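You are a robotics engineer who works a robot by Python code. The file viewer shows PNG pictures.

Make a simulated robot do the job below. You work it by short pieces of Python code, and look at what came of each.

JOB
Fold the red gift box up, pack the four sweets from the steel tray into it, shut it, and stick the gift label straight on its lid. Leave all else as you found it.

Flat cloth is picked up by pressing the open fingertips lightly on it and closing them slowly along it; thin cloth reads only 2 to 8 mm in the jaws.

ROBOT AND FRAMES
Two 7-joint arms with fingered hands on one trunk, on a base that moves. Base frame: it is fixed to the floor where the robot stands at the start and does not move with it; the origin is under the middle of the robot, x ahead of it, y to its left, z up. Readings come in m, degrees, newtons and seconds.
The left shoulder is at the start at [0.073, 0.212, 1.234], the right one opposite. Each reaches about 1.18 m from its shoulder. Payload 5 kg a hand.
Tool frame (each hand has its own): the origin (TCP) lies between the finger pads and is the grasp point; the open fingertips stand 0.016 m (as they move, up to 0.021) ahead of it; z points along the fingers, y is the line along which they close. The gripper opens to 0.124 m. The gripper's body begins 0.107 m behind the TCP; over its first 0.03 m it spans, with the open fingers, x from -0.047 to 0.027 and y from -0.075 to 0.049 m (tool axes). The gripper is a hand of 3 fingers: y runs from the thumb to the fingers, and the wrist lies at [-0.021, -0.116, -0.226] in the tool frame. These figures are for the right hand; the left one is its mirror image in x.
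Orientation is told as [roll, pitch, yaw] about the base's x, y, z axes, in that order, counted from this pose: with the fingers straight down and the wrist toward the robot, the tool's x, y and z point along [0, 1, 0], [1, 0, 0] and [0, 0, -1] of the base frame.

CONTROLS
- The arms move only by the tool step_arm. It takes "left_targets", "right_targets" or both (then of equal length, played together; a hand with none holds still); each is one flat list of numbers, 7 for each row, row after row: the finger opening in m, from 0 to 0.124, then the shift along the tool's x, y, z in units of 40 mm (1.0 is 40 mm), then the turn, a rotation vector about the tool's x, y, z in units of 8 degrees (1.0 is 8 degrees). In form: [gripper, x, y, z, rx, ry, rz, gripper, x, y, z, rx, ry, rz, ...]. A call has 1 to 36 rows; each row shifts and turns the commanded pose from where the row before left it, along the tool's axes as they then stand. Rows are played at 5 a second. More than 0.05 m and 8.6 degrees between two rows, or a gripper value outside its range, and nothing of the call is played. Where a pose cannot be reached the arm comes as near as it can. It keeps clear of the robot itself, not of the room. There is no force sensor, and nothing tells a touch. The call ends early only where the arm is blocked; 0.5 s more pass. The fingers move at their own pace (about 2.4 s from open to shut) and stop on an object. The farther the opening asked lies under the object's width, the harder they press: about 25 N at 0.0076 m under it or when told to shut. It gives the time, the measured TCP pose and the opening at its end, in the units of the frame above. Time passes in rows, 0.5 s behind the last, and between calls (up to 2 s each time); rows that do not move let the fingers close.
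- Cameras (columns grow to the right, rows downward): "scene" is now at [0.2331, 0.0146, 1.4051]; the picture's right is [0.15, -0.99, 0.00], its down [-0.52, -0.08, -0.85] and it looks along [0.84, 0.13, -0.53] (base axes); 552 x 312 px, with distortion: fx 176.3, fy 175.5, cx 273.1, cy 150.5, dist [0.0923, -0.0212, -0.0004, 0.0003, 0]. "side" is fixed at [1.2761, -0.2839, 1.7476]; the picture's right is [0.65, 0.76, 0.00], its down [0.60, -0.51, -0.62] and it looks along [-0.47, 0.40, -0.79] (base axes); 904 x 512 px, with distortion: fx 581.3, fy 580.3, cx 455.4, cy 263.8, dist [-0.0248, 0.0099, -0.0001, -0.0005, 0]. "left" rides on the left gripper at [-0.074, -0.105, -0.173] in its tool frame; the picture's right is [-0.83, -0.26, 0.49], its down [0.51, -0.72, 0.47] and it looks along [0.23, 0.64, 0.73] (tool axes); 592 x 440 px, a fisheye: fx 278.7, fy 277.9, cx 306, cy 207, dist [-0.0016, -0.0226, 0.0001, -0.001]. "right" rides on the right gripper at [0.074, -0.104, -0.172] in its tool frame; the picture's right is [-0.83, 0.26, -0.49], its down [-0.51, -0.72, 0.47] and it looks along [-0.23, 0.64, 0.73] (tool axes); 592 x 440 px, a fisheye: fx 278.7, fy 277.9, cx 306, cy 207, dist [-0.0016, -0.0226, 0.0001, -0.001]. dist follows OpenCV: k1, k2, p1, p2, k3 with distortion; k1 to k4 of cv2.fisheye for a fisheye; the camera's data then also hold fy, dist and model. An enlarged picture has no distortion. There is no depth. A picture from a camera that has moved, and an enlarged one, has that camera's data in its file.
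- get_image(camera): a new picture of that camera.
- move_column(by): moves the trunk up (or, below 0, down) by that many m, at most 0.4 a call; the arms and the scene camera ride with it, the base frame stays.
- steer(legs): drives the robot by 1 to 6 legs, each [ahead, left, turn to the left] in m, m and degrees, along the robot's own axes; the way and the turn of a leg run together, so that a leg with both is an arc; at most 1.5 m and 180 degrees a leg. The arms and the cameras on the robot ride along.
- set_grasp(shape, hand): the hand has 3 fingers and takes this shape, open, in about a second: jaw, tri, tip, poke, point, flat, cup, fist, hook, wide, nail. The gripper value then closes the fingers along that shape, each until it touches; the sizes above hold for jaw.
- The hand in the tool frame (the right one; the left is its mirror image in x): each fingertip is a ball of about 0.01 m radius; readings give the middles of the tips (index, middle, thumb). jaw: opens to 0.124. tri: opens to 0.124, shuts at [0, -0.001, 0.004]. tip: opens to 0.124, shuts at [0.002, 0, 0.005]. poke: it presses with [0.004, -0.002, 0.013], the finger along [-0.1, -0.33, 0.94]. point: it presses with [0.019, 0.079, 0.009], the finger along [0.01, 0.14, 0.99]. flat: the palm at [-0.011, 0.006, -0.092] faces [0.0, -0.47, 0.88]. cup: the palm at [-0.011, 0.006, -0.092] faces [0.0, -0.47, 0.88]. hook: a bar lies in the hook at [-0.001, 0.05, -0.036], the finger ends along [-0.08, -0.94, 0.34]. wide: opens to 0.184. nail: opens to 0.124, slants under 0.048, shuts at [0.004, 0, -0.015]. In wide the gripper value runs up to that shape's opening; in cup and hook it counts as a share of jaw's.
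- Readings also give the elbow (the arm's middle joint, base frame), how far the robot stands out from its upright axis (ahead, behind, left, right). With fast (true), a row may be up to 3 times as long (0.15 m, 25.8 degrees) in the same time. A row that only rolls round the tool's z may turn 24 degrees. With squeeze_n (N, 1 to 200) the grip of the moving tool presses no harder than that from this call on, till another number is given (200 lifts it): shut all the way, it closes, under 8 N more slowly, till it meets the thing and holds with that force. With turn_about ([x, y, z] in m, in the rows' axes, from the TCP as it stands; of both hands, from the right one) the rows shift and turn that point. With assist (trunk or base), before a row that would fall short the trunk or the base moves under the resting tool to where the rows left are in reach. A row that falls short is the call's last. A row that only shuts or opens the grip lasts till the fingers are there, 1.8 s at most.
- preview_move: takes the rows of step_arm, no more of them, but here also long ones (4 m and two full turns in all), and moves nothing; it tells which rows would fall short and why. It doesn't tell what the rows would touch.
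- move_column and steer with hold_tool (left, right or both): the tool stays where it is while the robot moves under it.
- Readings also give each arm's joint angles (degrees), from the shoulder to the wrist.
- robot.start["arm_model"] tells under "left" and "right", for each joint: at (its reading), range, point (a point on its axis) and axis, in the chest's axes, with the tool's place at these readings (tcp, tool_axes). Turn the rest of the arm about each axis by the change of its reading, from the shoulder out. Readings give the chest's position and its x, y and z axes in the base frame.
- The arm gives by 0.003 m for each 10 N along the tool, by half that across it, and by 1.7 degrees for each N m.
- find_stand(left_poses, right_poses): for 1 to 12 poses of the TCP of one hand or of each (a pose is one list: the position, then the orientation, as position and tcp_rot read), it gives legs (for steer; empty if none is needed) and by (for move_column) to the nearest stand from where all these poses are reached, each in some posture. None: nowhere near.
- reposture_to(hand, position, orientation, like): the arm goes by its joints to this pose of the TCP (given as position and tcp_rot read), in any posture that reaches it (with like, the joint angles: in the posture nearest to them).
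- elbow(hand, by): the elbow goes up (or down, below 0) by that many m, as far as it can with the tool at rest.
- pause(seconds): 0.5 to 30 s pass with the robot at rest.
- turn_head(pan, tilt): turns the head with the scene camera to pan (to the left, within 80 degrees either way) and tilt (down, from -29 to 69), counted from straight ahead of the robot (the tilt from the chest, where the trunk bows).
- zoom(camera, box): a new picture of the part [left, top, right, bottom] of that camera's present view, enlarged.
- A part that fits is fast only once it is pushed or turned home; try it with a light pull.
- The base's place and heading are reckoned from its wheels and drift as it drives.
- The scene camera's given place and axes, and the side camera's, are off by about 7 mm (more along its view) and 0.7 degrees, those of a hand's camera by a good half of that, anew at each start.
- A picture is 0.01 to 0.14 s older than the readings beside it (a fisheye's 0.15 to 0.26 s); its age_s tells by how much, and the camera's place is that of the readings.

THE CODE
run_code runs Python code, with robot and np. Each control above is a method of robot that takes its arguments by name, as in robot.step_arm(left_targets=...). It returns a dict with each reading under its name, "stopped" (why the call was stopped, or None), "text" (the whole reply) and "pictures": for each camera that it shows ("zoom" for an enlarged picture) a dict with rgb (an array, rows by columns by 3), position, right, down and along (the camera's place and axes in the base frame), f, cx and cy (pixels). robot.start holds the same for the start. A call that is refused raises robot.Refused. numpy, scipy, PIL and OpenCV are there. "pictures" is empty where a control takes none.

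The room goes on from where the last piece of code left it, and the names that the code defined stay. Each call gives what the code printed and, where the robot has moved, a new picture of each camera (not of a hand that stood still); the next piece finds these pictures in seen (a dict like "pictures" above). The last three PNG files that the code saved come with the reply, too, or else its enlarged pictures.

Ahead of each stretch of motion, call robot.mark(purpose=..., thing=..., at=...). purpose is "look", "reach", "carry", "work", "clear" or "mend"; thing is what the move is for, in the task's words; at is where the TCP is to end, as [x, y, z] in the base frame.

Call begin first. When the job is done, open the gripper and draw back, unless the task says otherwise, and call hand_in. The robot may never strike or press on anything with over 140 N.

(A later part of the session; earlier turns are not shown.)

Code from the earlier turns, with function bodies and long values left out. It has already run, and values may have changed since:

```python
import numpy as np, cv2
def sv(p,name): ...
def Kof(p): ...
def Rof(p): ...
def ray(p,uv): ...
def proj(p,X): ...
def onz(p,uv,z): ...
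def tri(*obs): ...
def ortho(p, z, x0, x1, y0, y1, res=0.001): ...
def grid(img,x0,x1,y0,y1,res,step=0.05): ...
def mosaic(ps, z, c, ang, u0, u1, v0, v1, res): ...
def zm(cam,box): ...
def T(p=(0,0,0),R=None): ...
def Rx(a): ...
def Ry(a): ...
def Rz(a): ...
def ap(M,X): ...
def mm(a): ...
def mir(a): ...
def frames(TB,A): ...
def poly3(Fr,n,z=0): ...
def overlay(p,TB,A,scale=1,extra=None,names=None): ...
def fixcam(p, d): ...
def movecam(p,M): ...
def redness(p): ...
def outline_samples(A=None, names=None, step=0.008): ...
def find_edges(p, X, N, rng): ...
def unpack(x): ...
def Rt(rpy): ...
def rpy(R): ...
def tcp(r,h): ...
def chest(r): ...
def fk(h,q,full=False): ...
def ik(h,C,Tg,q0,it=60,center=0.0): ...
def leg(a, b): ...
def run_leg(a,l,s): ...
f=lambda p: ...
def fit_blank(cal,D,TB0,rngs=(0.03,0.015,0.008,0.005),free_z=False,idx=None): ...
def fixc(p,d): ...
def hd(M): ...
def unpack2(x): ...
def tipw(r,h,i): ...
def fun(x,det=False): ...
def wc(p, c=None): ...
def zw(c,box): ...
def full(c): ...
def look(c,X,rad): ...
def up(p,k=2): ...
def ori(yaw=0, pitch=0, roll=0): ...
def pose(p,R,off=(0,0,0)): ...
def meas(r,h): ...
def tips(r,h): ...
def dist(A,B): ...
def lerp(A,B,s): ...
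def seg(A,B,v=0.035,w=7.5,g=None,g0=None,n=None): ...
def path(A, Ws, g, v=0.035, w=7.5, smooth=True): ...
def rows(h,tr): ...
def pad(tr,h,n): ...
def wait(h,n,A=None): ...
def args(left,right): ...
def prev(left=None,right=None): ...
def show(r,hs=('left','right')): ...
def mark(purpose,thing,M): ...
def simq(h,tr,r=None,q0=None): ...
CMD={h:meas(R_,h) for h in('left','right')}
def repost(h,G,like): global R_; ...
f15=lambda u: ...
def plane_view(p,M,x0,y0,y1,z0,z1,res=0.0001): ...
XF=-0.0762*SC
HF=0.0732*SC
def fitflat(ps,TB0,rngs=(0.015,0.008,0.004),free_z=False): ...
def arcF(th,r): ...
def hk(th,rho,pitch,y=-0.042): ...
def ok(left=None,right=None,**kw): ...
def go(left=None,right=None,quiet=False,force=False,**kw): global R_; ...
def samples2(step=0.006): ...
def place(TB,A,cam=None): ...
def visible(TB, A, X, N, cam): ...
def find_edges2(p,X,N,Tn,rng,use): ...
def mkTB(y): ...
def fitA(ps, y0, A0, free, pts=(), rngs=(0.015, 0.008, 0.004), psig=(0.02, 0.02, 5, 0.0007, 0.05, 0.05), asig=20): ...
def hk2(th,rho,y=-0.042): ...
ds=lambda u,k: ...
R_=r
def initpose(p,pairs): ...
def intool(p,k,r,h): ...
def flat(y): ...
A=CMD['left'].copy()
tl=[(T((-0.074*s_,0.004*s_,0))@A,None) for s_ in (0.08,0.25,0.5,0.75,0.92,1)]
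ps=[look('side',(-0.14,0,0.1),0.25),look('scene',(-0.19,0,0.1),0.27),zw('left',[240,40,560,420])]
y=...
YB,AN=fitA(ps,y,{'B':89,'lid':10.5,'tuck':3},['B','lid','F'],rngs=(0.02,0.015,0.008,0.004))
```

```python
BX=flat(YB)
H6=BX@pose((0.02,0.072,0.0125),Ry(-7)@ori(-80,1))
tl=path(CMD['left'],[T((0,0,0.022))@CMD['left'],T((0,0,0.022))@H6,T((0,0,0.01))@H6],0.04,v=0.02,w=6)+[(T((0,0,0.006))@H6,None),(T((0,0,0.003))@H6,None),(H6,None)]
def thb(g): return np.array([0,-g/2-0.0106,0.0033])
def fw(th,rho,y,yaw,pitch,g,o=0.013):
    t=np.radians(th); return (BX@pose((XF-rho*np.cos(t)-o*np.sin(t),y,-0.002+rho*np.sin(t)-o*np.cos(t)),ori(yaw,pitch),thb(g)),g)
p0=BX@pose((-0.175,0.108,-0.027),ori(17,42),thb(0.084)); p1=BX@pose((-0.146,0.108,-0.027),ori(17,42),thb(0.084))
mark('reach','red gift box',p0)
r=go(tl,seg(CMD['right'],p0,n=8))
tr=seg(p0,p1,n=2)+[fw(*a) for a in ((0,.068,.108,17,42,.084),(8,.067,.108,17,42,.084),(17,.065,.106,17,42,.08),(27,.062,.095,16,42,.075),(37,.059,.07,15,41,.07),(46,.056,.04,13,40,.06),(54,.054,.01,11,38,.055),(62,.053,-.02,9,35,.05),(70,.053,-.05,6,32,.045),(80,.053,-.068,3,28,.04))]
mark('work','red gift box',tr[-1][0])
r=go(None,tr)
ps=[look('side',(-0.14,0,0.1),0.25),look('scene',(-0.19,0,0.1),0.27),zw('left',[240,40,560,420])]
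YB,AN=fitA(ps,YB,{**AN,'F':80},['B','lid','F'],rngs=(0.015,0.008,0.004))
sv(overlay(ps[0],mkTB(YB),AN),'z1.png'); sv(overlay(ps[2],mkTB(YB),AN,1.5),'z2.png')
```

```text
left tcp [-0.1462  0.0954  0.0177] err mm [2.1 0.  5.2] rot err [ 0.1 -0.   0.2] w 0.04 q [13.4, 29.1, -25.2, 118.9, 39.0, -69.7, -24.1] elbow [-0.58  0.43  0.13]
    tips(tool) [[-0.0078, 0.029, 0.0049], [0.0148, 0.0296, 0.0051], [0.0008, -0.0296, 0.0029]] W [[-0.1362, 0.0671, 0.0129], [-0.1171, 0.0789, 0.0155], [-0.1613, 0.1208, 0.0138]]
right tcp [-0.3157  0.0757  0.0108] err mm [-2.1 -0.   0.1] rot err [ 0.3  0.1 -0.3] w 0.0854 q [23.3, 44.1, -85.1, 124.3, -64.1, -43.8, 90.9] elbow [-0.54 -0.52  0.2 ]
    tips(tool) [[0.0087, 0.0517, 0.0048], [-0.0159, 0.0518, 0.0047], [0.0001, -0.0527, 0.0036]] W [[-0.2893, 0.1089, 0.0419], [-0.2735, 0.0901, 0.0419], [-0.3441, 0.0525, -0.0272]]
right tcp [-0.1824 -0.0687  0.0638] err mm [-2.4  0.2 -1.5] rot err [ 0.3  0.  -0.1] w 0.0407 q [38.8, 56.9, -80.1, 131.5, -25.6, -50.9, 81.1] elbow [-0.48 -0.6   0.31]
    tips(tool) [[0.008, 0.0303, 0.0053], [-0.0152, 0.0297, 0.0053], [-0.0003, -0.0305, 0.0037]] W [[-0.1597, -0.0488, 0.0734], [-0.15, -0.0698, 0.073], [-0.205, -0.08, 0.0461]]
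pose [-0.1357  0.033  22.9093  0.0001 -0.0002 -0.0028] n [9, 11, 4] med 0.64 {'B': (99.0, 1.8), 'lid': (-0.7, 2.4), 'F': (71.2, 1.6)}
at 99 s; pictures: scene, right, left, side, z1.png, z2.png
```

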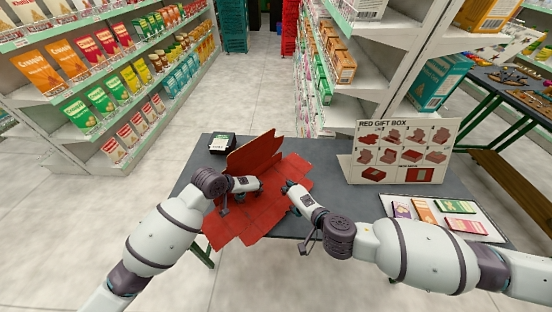

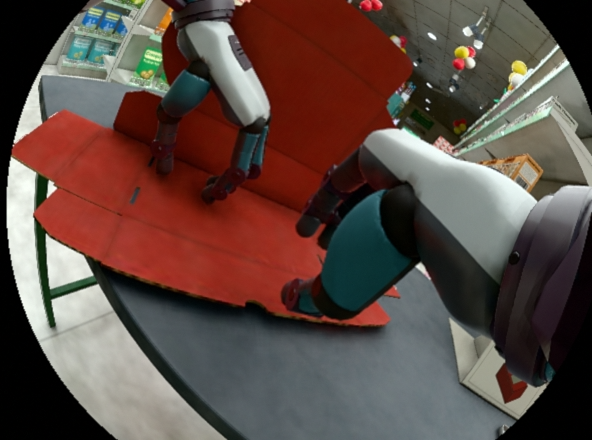

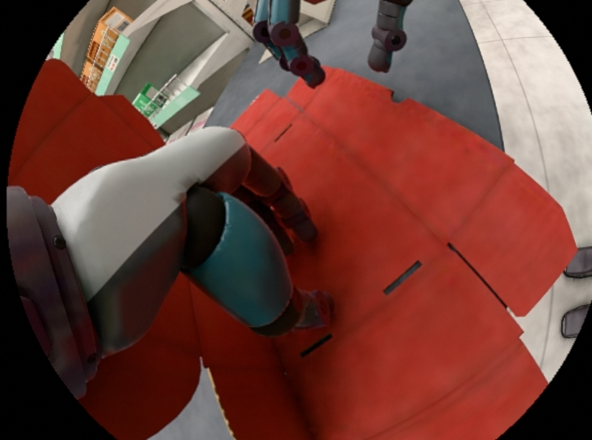

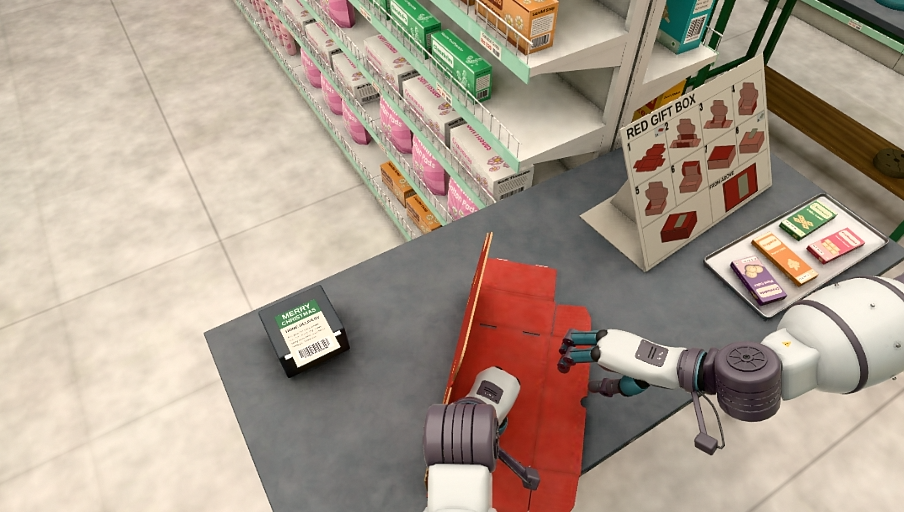

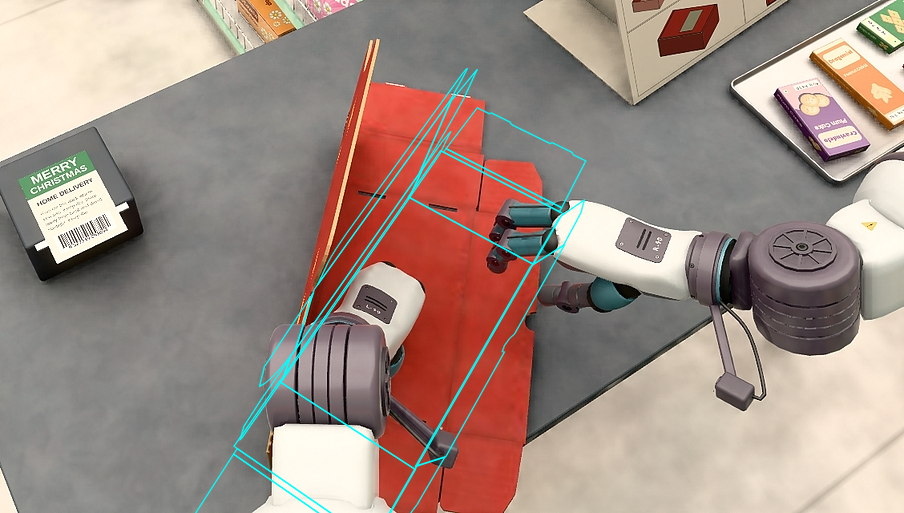

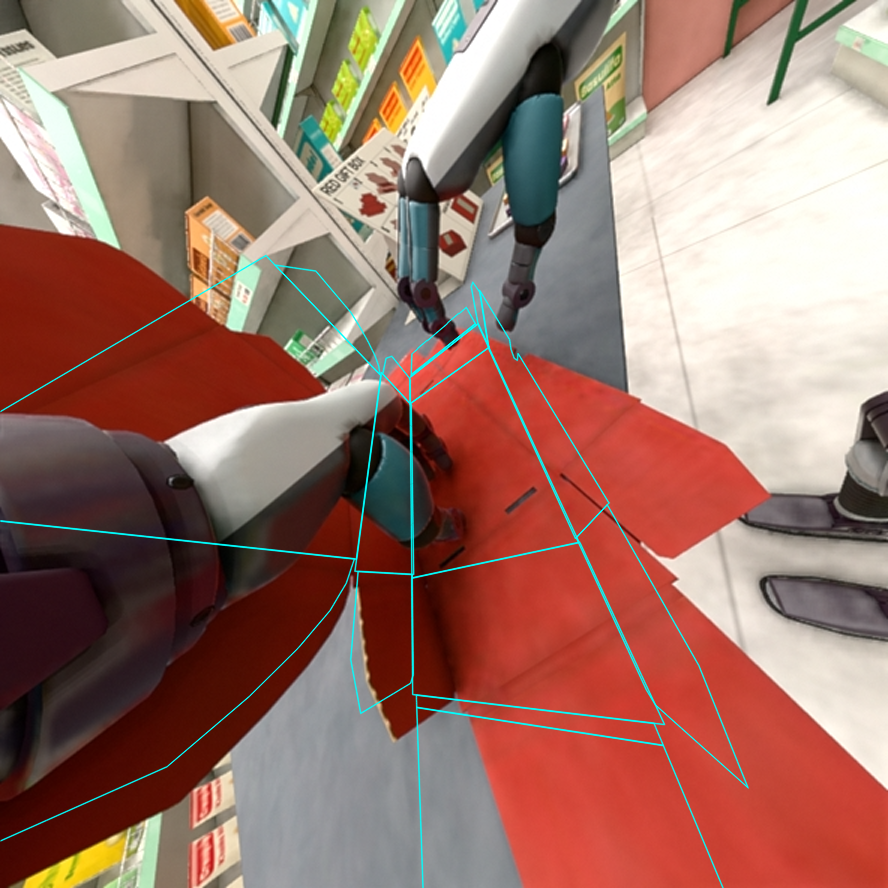

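```python
y=initpose(ps[0],[((-0.0707,-0.284),(486,101)),((0.04,-0.122),(372,195)),((-0.04,-0.122),(443,208)),((-0.0772,0.128),(443,466))]); print(y)
ps=ps+[zw('right',[10,60,330,380])]
YB,AN=fitA(ps,y,{'B':89,'lid':10.5,'tuck':3,'F':8},['B','lid','F'],rngs=(0.02,0.015,0.008,0.004),psig=(0.02,0.02,5,0.002,2,2))
sv(overlay(ps[0],mkTB(YB),AN),'z1.png'); sv(overlay(ps[3],mkTB(YB),AN,1.5),'z2.png')
print(ap(np.linalg.inv(mkTB(YB)),tips(R_,'left'))); print(ap(np.linalg.inv(mkTB(YB)),tips(R_,'right')))
print(poly3(frames(mkTB(YB),AN),'F'))
sv(up(look('right',ap(mkTB(YB),[-0.15,0.02,0.01]),0.05),1.5),'z3.png')
```

```text
[-0.1083  0.0431 43.2036  0.      0.      0.    ]
pose [-0.1022  0.0371 43.8464  0.0014  0.1145  0.1429] n [204, 233, 177, 192] med 0.45 {'B': (88.9, 0.2), 'lid': (9.4, 0.3), 'F': (9.6, 0.4)}
[[-0.0052  0.0445  0.0112]
 [ 0.018   0.0417  0.0149]
 [ 0.016   0.1048  0.0118]]
[[-0.1011 -0.0219  0.0719]
 [-0.1087 -0.0438  0.0715]
 [-0.1553 -0.0131  0.0445]]
[[-0.0708 -0.1067  0.0012]
 [-0.1235 -0.1573  0.0136]
 [-0.203  -0.0746  0.0139]
 [-0.1996 -0.0677  0.0127]
 [-0.2027 -0.0595  0.0121]
 [-0.2108 -0.0561  0.0127]
 [-0.2178 -0.0592  0.014 ]
 [-0.2973  0.0235  0.0143]
 [-0.2446  0.0742  0.0018]]
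at 99 s; pictures: z1.png, z2.png, z3.png
```

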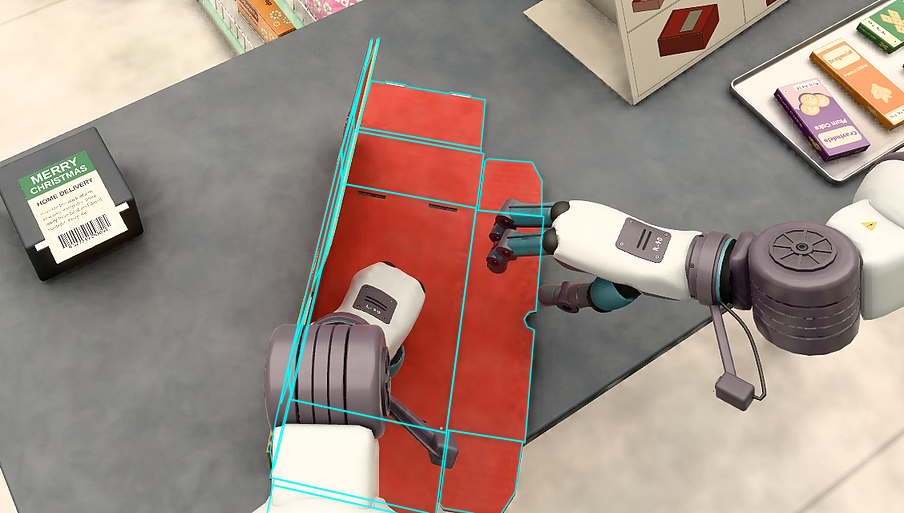

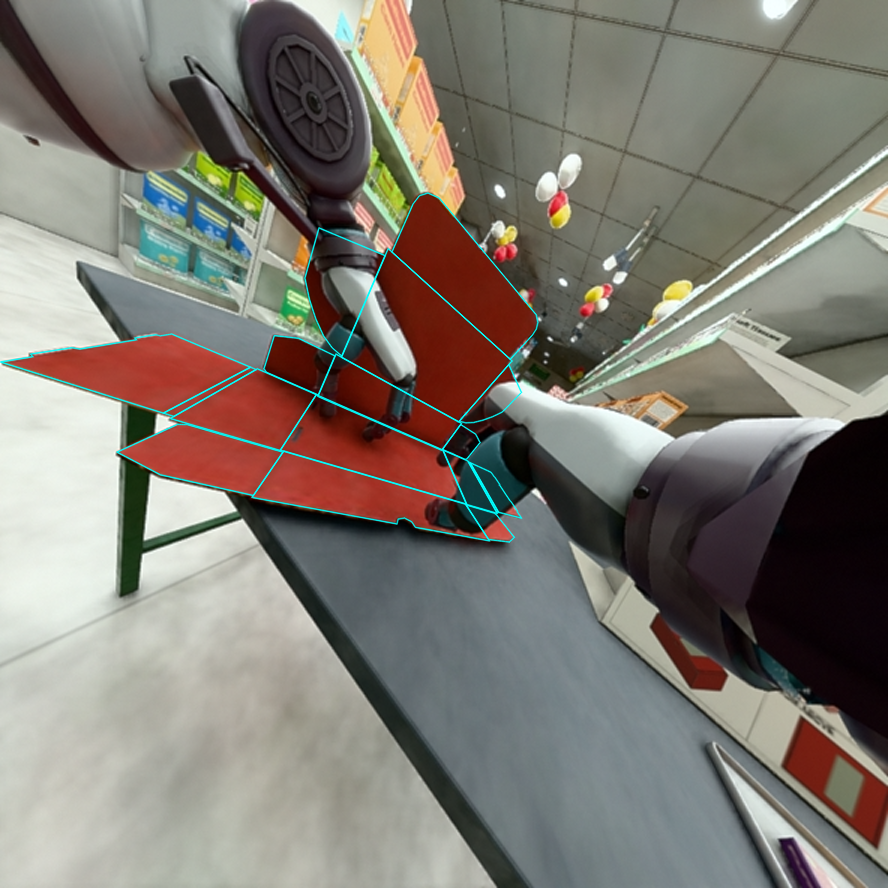

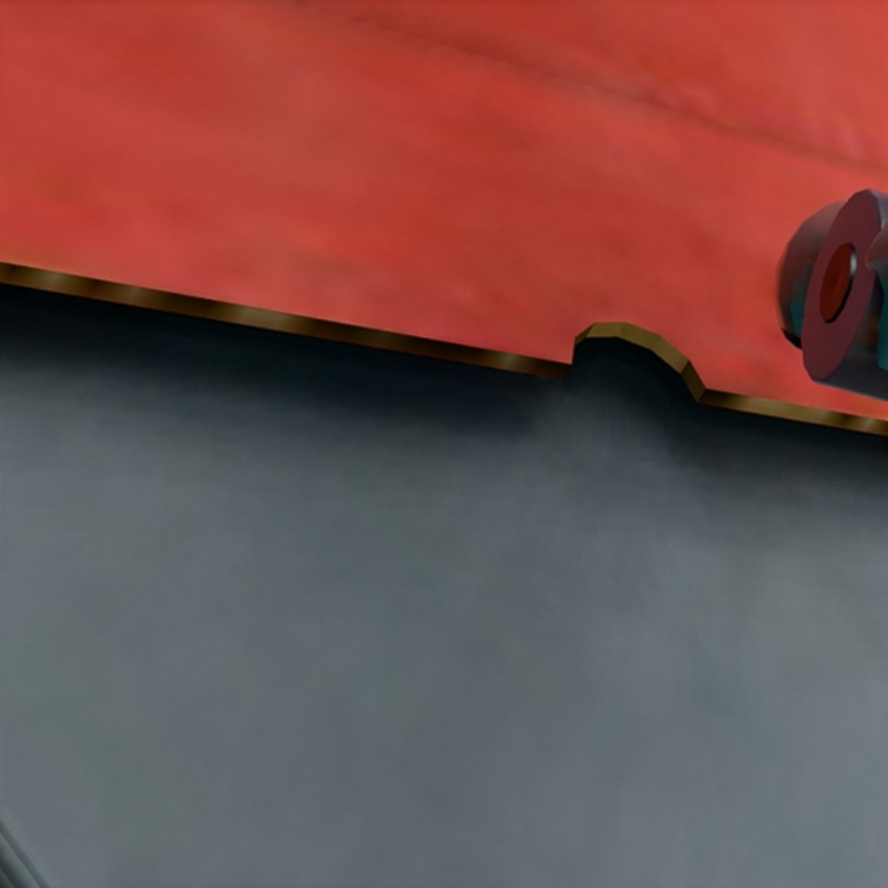

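```python
BX=flat(YB); ZH=-0.0027
def cc(th,pre,pitch=12,g=0.06,y=-0.055):
    t=np.radians(th); rr=HF-pre
    return (BX@pose((XF-rr*np.cos(t)-0.0012*np.sin(t)-0.011,y,ZH+rr*np.sin(t)-0.0012*np.cos(t)),ori(0,pitch),thb(g)),g)
s0=cc(9.6,0)[0]; print(ap(np.linalg.inv(BX)@s0,thb(0.06)))
back=lambda d,dz=0:BX@T((-d,0,dz))@np.linalg.inv(BX)@s0
tr=path(CMD['right'],[back(0.022,0.03),back(0.014,0.0),back(0.006,0)],0.06,v=0.02,w=6)+[(back(0.002),None),(back(-0.0025),None)]
tr+=[cc(*a) for a in ((12,.003),(16,.0035),(22,.004),(29,.0045),(37,.005),(46,.005),(55,.005))]
mark('work','red gift box',tr[-1][0])
r=go(None,tr)
ps=[look('side',(-0.1,0.03,0.1),0.25),look('scene',(-0.12,0.03,0.1),0.27),zw('left',[240,40,560,420])]
YB,AN=fitA(ps,YB,{**AN,'F':55},['B','lid','F'],rngs=(0.015,0.008,0.004))
sv(overlay(ps[0],mkTB(YB),AN),'z1.png'); sv(up(look('left',tips(R_,'right')[2],0.05),1.5),'z2.png')
```

```text
[-0.1615 -0.055   0.0085]
right tcp [-0.1293 -0.0636  0.0631] err mm [-0.5  1.2 -1.9] rot err [ 0.4 -0.  -0.1] w 0.0595 q [65.8, 55.6, -93.7, 122.8, 19.2, -36.3, 52.6] elbow [-0.38 -0.59  0.39]
    tips(tool) [[0.0086, 0.0387, 0.0046], [-0.0145, 0.0402, 0.0053], [0.0004, -0.04, 0.0041]] W [[-0.1073, -0.0305, 0.0669], [-0.0901, -0.0461, 0.0664], [-0.1573, -0.0896, 0.0505]]
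pose [-0.1007  0.0375 44.5003  0.0012 -0.0126  0.0313] n [137, 177, 139] med 0.45 {'B': (88.5, 0.3), 'lid': (9.6, 0.3), 'F': (47.0, 0.9)}
at 102 s; pictures: scene, right, side, z1.png, z2.png
```

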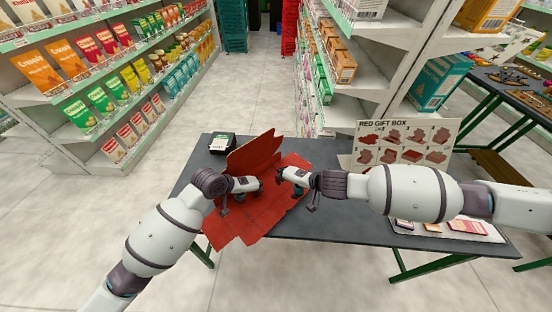

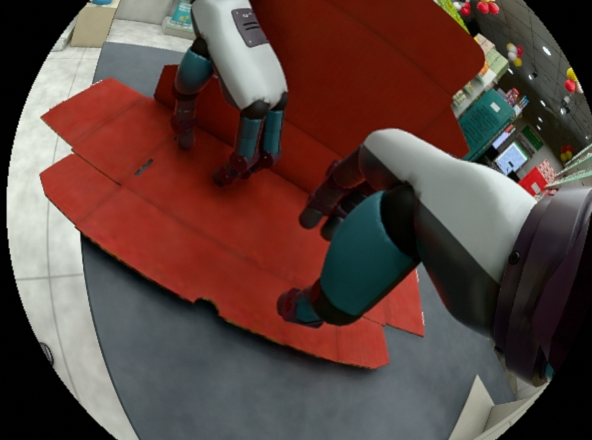

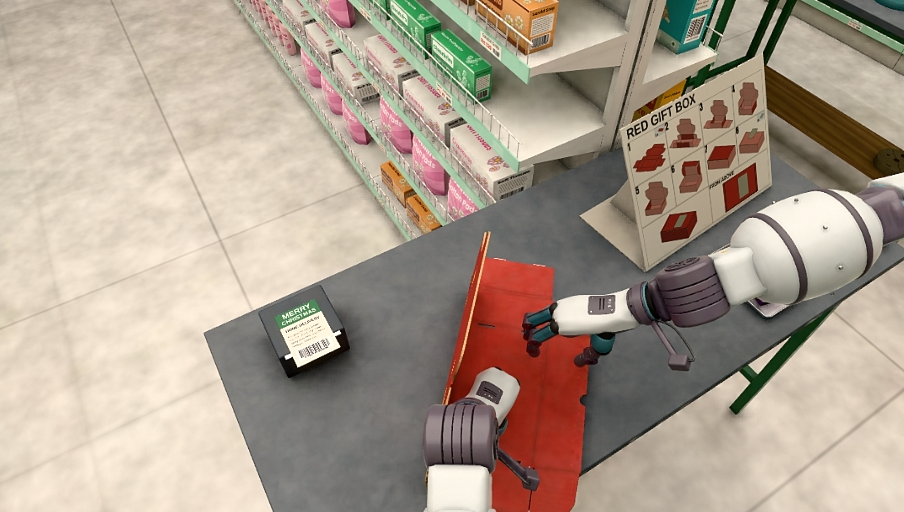

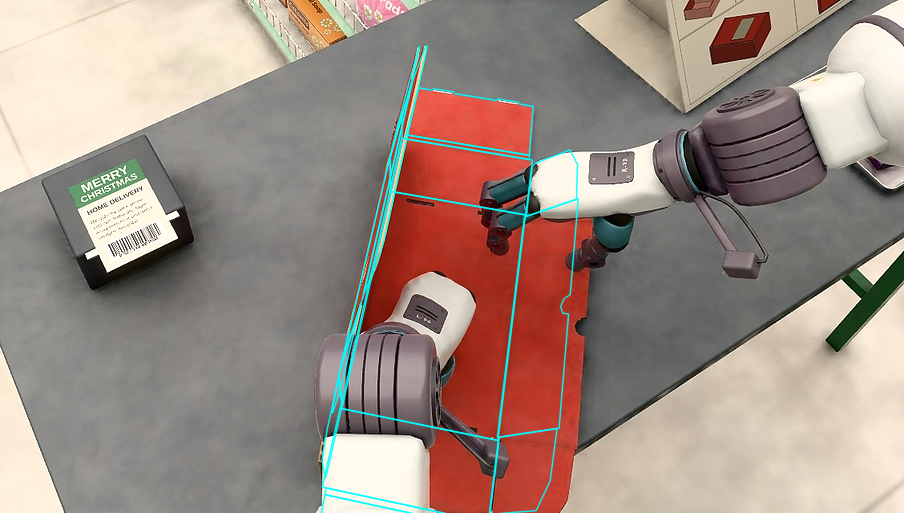

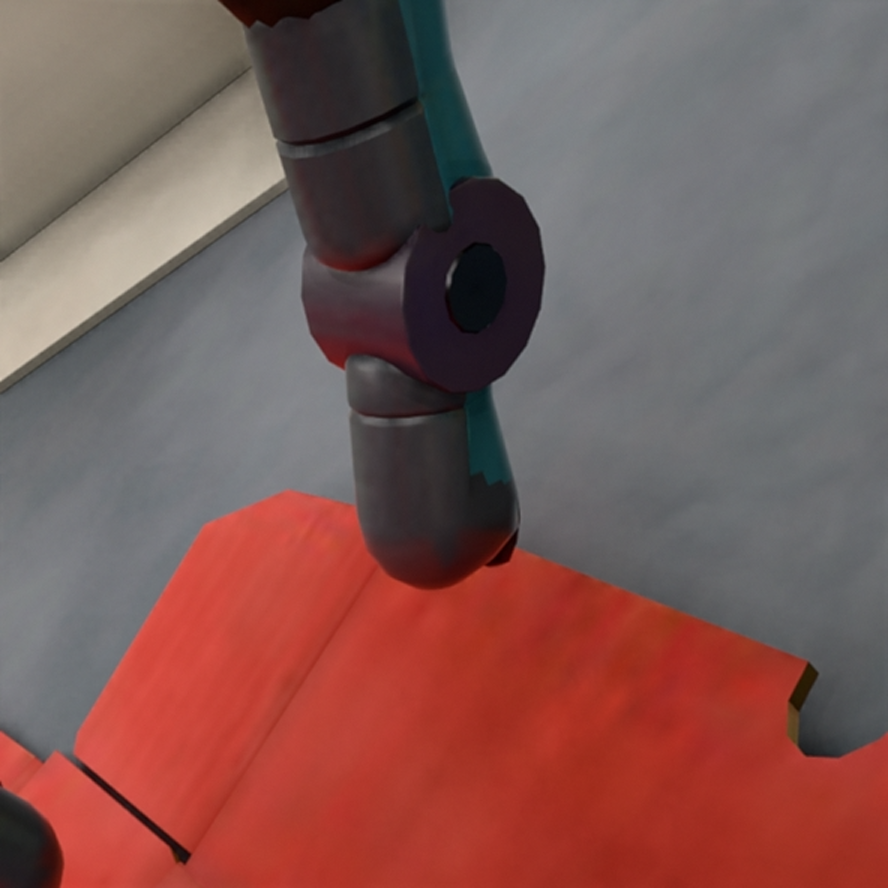

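```python
ps=ps+[zw('right',[10,60,400,380])]
YB,AN=fitA(ps,YB,{**AN,'F':11},['B','lid','F'],rngs=(0.015,0.008,0.004),psig=(0.02,0.02,5,0.002,2,2))
sv(overlay(ps[0],mkTB(YB),AN),'z1.png')
a=look('right',ap(mkTB(YB),[-0.15,0.02,0.01]),0.05); sv(overlay(a,mkTB(YB),AN,1.5),'z3.png')
print(poly3(frames(mkTB(YB),AN),'F')[1:3])
b=look('scene',ap(mkTB(YB),[-0.12,0.1,0.01]),0.08); sv(up(b,2),'z2.png')
```

```text
pose [-0.1006  0.0379 44.528   0.002   0.6922  0.3505] n [177, 225, 178, 142] med 0.56 {'B': (89.5, 0.3), 'lid': (9.4, 0.3), 'F': (8.7, 0.6)}
[[-0.1197 -0.1568  0.0142]
 [-0.2001 -0.075   0.0149]]
at 102 s; pictures: z1.png, z3.png, z2.png
```

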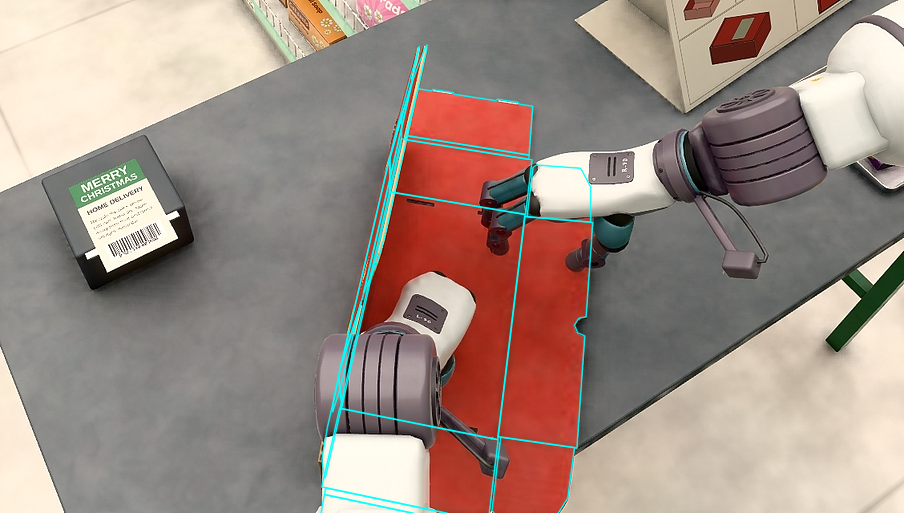

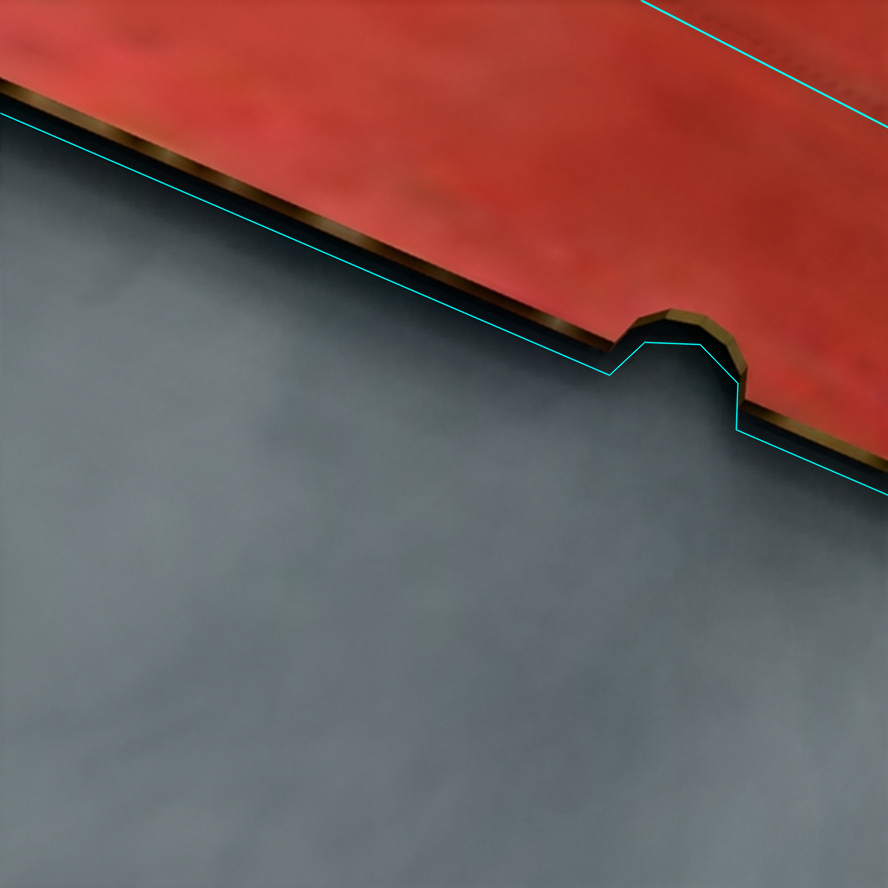

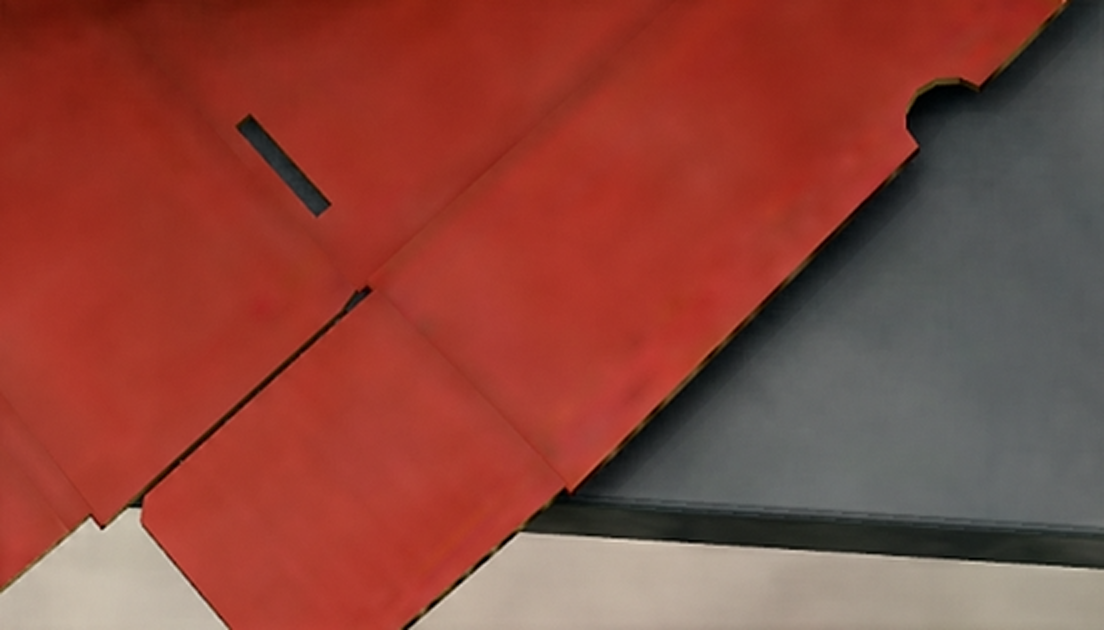

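```python
YB[3:]=0; BX=flat(YB); BXi=np.linalg.inv(BX)
def thp(x,z,pitch=10,g=0.06,y=-0.042): return BX@pose((x,y,z),ori(0,pitch),thb(g))
tr=path(CMD['right'],[thp(-0.18,0.045),thp(-0.178,0.007),thp(-0.167,0.0062)],0.06,v=0.02,w=6)+[(thp(-0.161,0.0062),None),(thp(-0.155,0.0062),None)]
mark('mend','red gift box',tr[-1][0])
r=go(None,tr); print(ap(BXi,tips(R_,'right')))
ps=[look('side',(-0.1,0.03,0.1),0.25),look('scene',(-0.12,0.03,0.1),0.27),zw('left',[240,40,560,420])]
Y2,A2=fitA(ps,YB,AN,['B','lid','F'],rngs=(0.008,0.004))
sv(up(look('left',tips(R_,'right')[2],0.03),1.5),'z1.png'); sv(up(look('right',tips(R_,'right')[2],0.03),1.5),'z2.png'); sv(look('side',tips(R_,'right')[2],0.04),'z3.png')
```

```text
right tcp [-0.157  -0.0719  0.02  ] err mm [-3.5  1.2  3.5] rot err [-0.4  0.8  0.2] w 0.0627 q [63.2, 55.4, -95.3, 121.6, 17.9, -36.1, 51.5] elbow [-0.39 -0.58  0.37]
    tips(tool) [[0.0086, 0.0387, 0.0046], [-0.0145, 0.0402, 0.0053], [0.0001, -0.0446, 0.0026]] W [[-0.1354, -0.0384, 0.0216], [-0.118, -0.0537, 0.021], [-0.1881, -0.1025, 0.0103]]
[[-0.0783 -0.03    0.0216]
 [-0.0767 -0.0531  0.021 ]
 [-0.1609 -0.0387  0.0103]]
pose [-0.1001  0.037  44.5769  0.0007 -0.0153  0.0608] n [191, 222, 133] med 0.45 {'B': (88.5, 0.2), 'lid': (9.3, 0.3), 'F': (10.5, 0.5)}
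at 104 s; pictures: scene, right, side, z1.png, z2.png, z3.png
```

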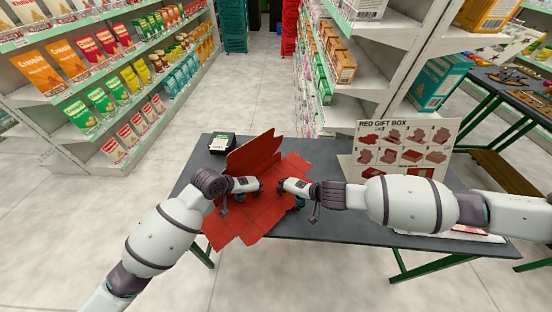

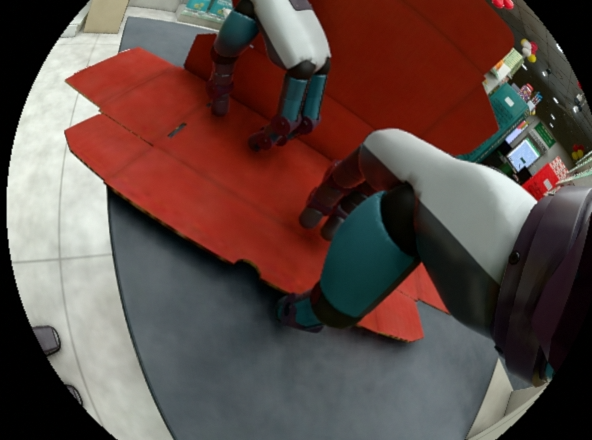

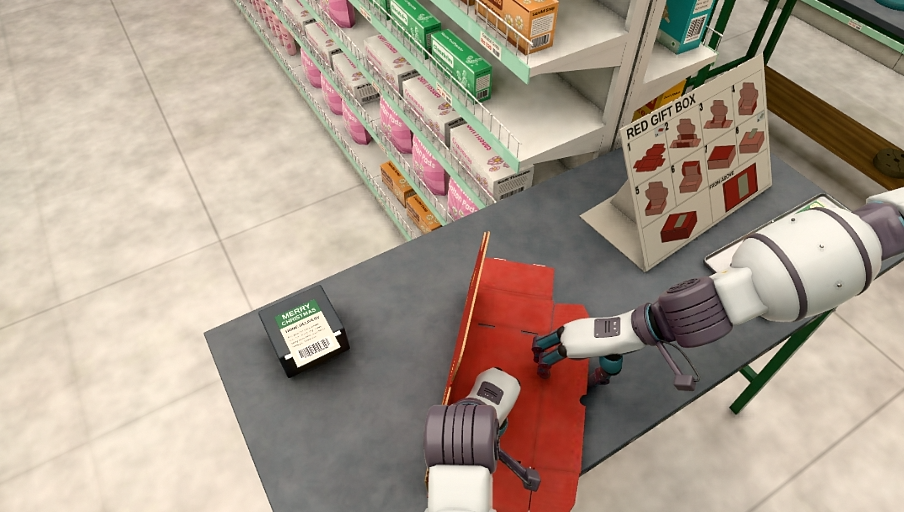

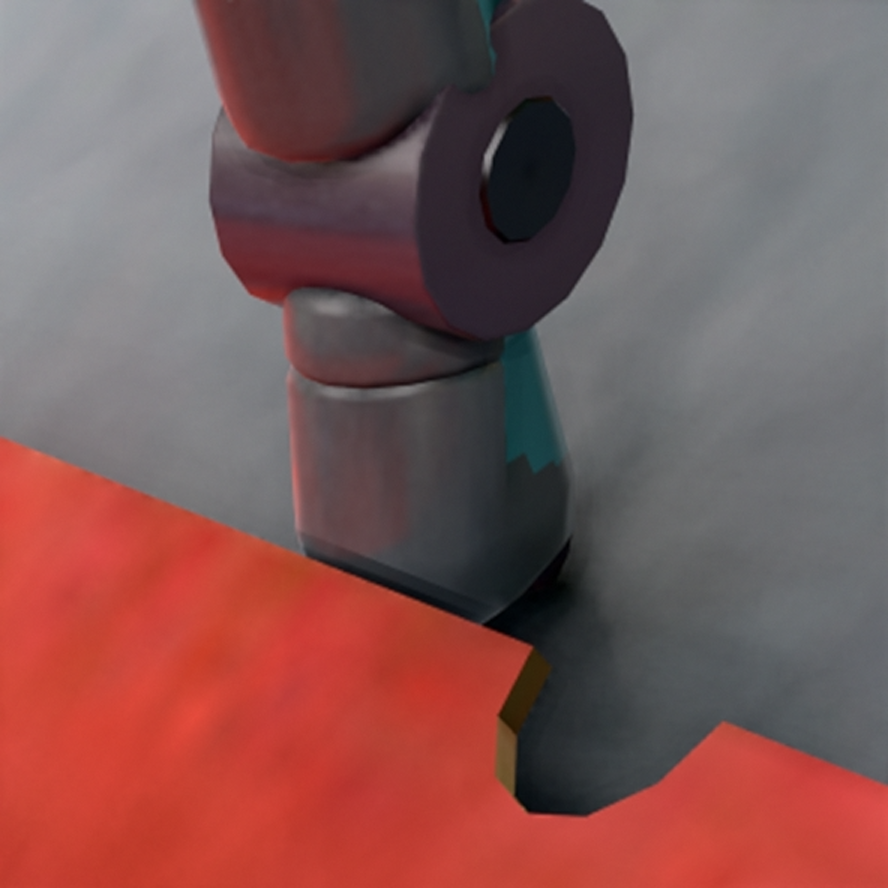

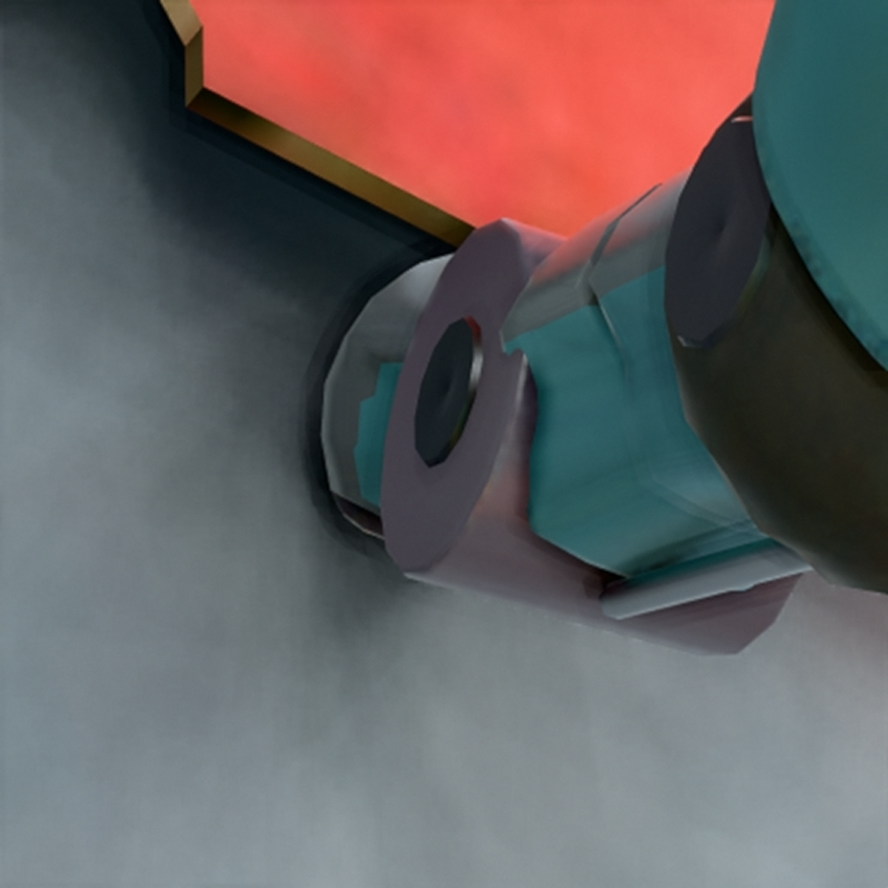

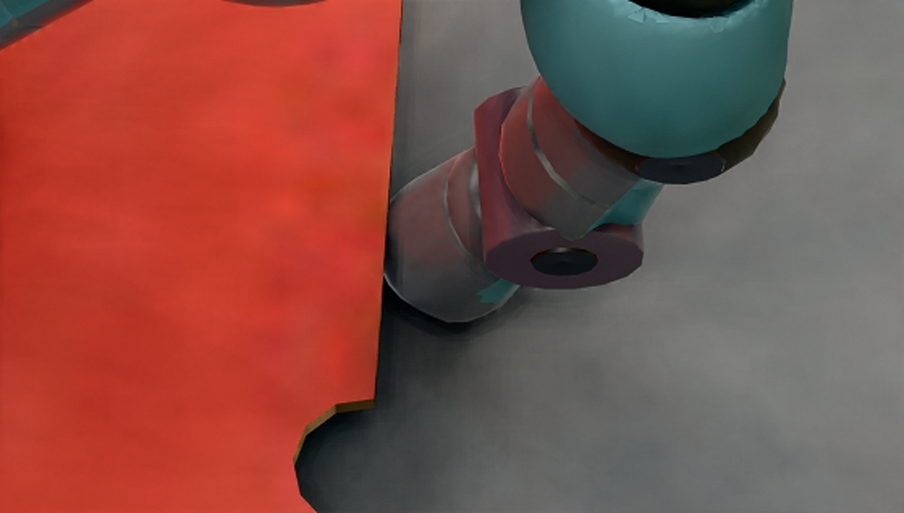

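```python
ZH=-0.0005
def cc2(th,pre,pitch,g=0.06,y=-0.042):
    t=np.radians(th); rr=HF-pre; f=np.radians(8+pitch-10)
    return (BX@pose((XF-rr*np.cos(t)-0.0012*np.sin(t)-0.011*np.cos(f),y,ZH+rr*np.sin(t)-0.0012*np.cos(t)-0.011*np.sin(f)),ori(0,pitch),thb(g)),g)
def ff(th,rho,pitch,g,y=-0.042,o=0.0122):
    t=np.radians(th); return (BX@pose((XF-rho*np.cos(t)-o*np.sin(t),y,ZH+rho*np.sin(t)-o*np.cos(t)),ori(0,pitch),thb(g)),g)
tr=[cc2(*a) for a in ((11,.006,10),(14,.006,14),(18,.006,20),(23,.0055,27),(29,.005,34),(36,.0045,40),(44,.004,42),(52,.004,42))]+[ff(*a) for a in ((60,.067,42,.06),(68,.063,40,.06))]
for B_,g in tr: print(np.round(ap(BXi@B_,thb(g)),4),end=' ')
mark('work','red gift box',tr[-1][0])
r=go(None,tr)
ps=[look('side',(-0.1,0.03,0.1),0.25),look('scene',(-0.12,0.03,0.1),0.27),zw('left',[240,40,560,420])]
YB,AN=fitA(ps,YB,{**AN,'F':68},['B','lid','F'],rngs=(0.015,0.008,0.004))
sv(overlay(ps[0],mkTB(YB),AN),'z1.png'); sv(up(look('left',tips(R_,'right')[2],0.05),1.5),'z2.png')
```

```text
[-0.1552 -0.042   0.0098] [-0.1544 -0.042   0.0125] [-0.1528 -0.042   0.016 ] [-0.1508 -0.042   0.0206] [-0.1476 -0.042   0.0261] [-0.1429 -0.042   0.0327] [-0.1369 -0.042   0.0403] [-0.1297 -0.042   0.047 ] [-0.1212 -0.042   0.0514] [-0.1121 -0.042   0.0533] right tcp [-0.1286 -0.052   0.0815] err mm [ 1.7 -1.7 -0.5] rot err [ 0.4 -0.4  0.1] w 0.0599 q [33.2, 57.3, -67.4, 120.8, -43.0, -17.6, 91.4] elbow [-0.5 -0.6  0.3]
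    tips(tool) [[0.0086, 0.0387, 0.0046], [-0.0159, 0.0401, 0.0046], [-0.0003, -0.0404, 0.0022]] W [[-0.1116, -0.0231, 0.1031], [-0.0936, -0.0398, 0.104], [-0.1493, -0.0727, 0.0535]]
pose [-0.0895  0.045  50.3422  0.0019  0.0112 -0.0146] n [154, 159, 131] med 0.58 {'B': (86.4, 0.3), 'lid': (23.6, 0.6), 'F': (53.7, 0.3)}
at 106 s; pictures: scene, right, left, side, z1.png, z2.png
```

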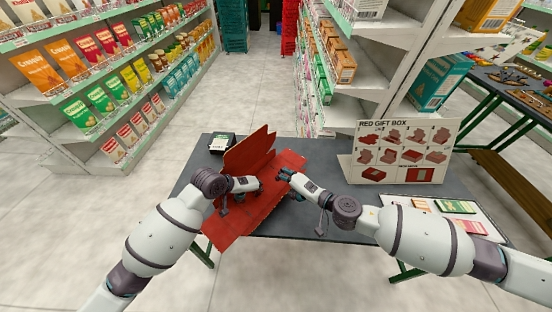

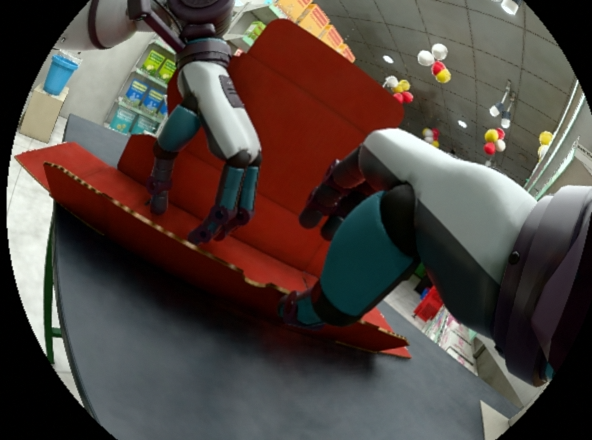

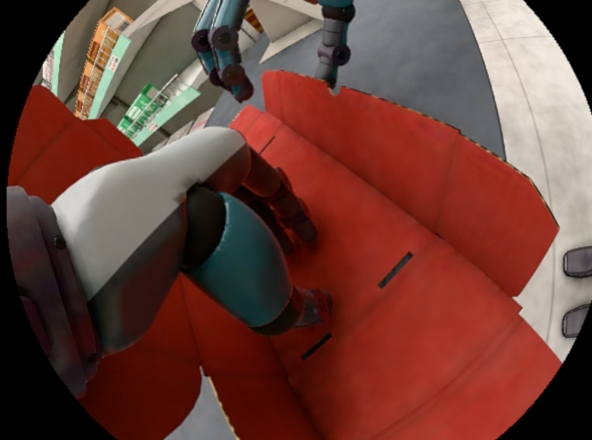

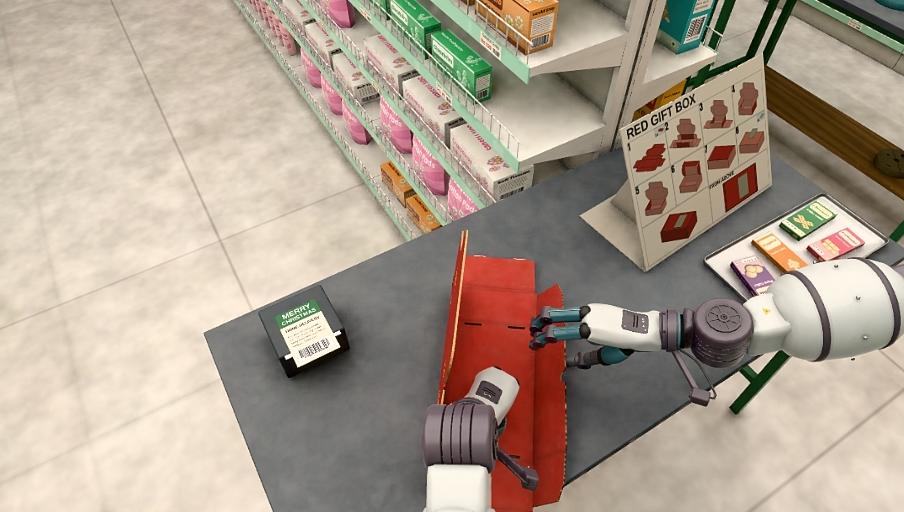

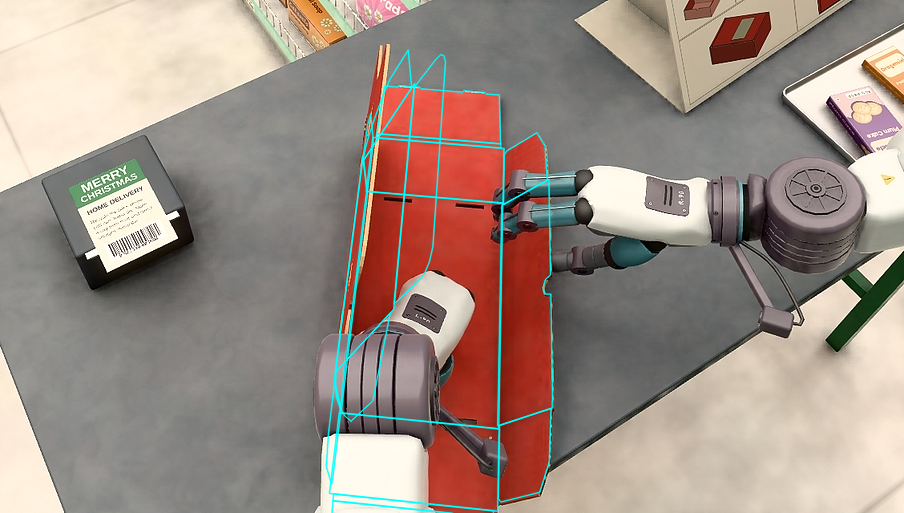

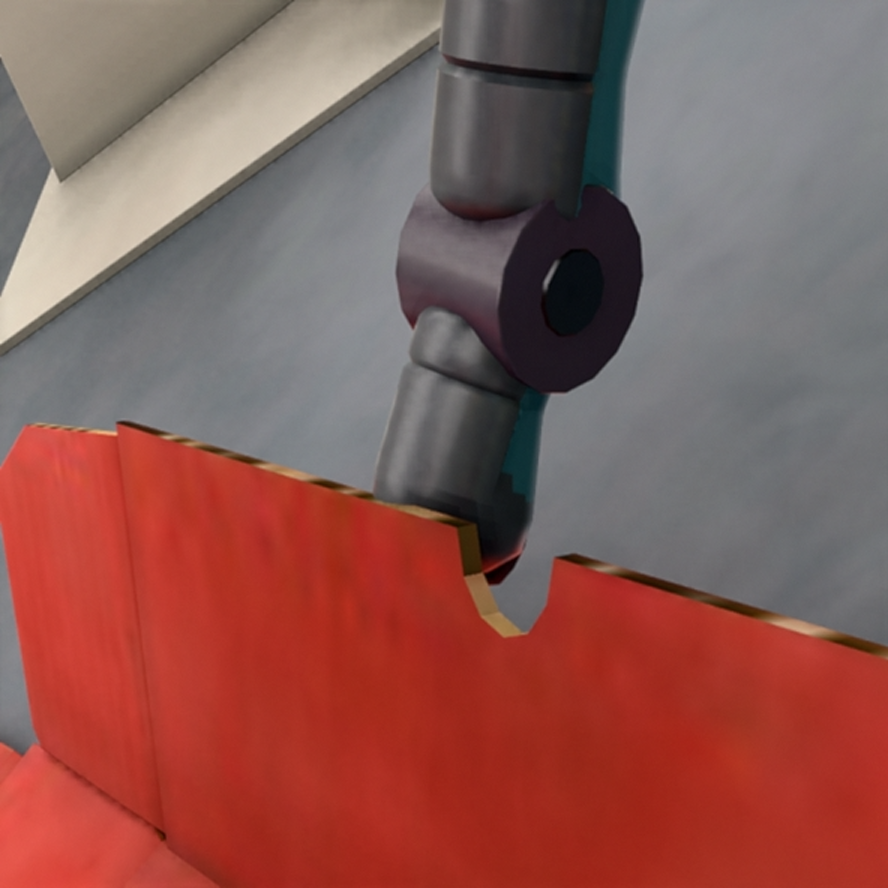

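```python
YB,AN=fitA(ps,YB,{**AN,'B':88.5,'lid':9.4},['F'],rngs=(0.008,0.004)); YB[3:]=0
BX=flat(YB); BXi=np.linalg.inv(BX); print(ap(BXi,tips(R_,'right')),ap(BXi,tips(R_,'left')))
def ff(th,rho,pitch,g,y=-0.03,o=0.0122,yaw=0):
    t=np.radians(th); return (BX@pose((XF-rho*np.cos(t)-o*np.sin(t),y,ZH+rho*np.sin(t)-o*np.cos(t)),ori(yaw,pitch),thb(g)),g)
tr=[ff(53,.068,44,.06,-.03,yaw=-5.5),ff(53,.061,44,.06,-.032,yaw=-5.5),ff(56,.057,43,.06,-.035,yaw=-5),ff(63,.056,41,.055,-.038,yaw=-5),ff(72,.056,38,.05,-.04,yaw=-5),ff(82,.056,34,.045,-.042,yaw=-5),ff(92,.056,30,.04,-.044,yaw=-5),ff(100,.056,28,.04,-.045,yaw=-5)]
mark('work','red gift box',tr[-1][0])
r=go(None,tr); show(r,['left'])
ps=[look('side',(-0.1,0.03,0.1),0.25),look('scene',(-0.12,0.03,0.1),0.27),zw('left',[240,40,560,420])]
YB,AN=fitA(ps,YB,{**AN,'F':98},['B','F'],rngs=(0.015,0.008,0.004))
sv(overlay(ps[0],mkTB(YB),AN),'z1.png'); sv(overlay(look('right',ap(BX,(-0.05,0.06,0.05)),0.12),mkTB(YB),AN,1.5),'z2.png')
```

```text
pose [-0.0893  0.0462 50.4957  0.0015  0.0437 -0.0203] n [144, 168, 123] med 0.76 {'F': (52.8, 0.3)}
[[-0.0677 -0.0268  0.1031]
 [-0.0691 -0.0513  0.104 ]
 [-0.13   -0.0293  0.0535]] [[-0.0133  0.0485  0.0122]
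 [ 0.0094  0.0435  0.0152]
 [ 0.0133  0.1037  0.0131]]
right tcp [-0.0883 -0.0257  0.0755] err mm [-1.1 -0.1  1.4] rot err [ 0.3 -0.3  0.1] w 0.0405 q [63.4, 53.4, -94.0, 117.7, -13.1, -25.1, 77.9] elbow [-0.38 -0.57  0.37]
    tips(tool) [[0.0074, 0.0294, 0.0056], [-0.015, 0.0308, 0.0049], [-0.0004, -0.0386, 0.0039]] W [[-0.0736, -0.0001, 0.0845], [-0.057, -0.0151, 0.0858], [-0.1105, -0.0489, 0.0537]]
left tcp [-0.1458  0.0966  0.0184] err mm [2.5 1.2 5.9] rot err [ 0.5 -0.  -0.1] w 0.0405 q [13.7, 29.2, -25.2, 118.9, 38.9, -70.0, -24.2] elbow [-0.58  0.43  0.13]
    tips(tool) [[-0.0099, 0.029, 0.0052], [0.0147, 0.0282, 0.0049], [0.0003, -0.0304, 0.0032]] W [[-0.1377, 0.0671, 0.0129], [-0.1177, 0.0811, 0.0162], [-0.1616, 0.1225, 0.0143]]
pose [-0.0906  0.0418 51.6407  0.0002  0.0001 -0.0023] n [13, 25, 19] med 0.8 {'B': (83.7, 0.3), 'F': (106.6, 1.5)}
at 108 s; pictures: scene, right, side, z1.png, z2.png
```

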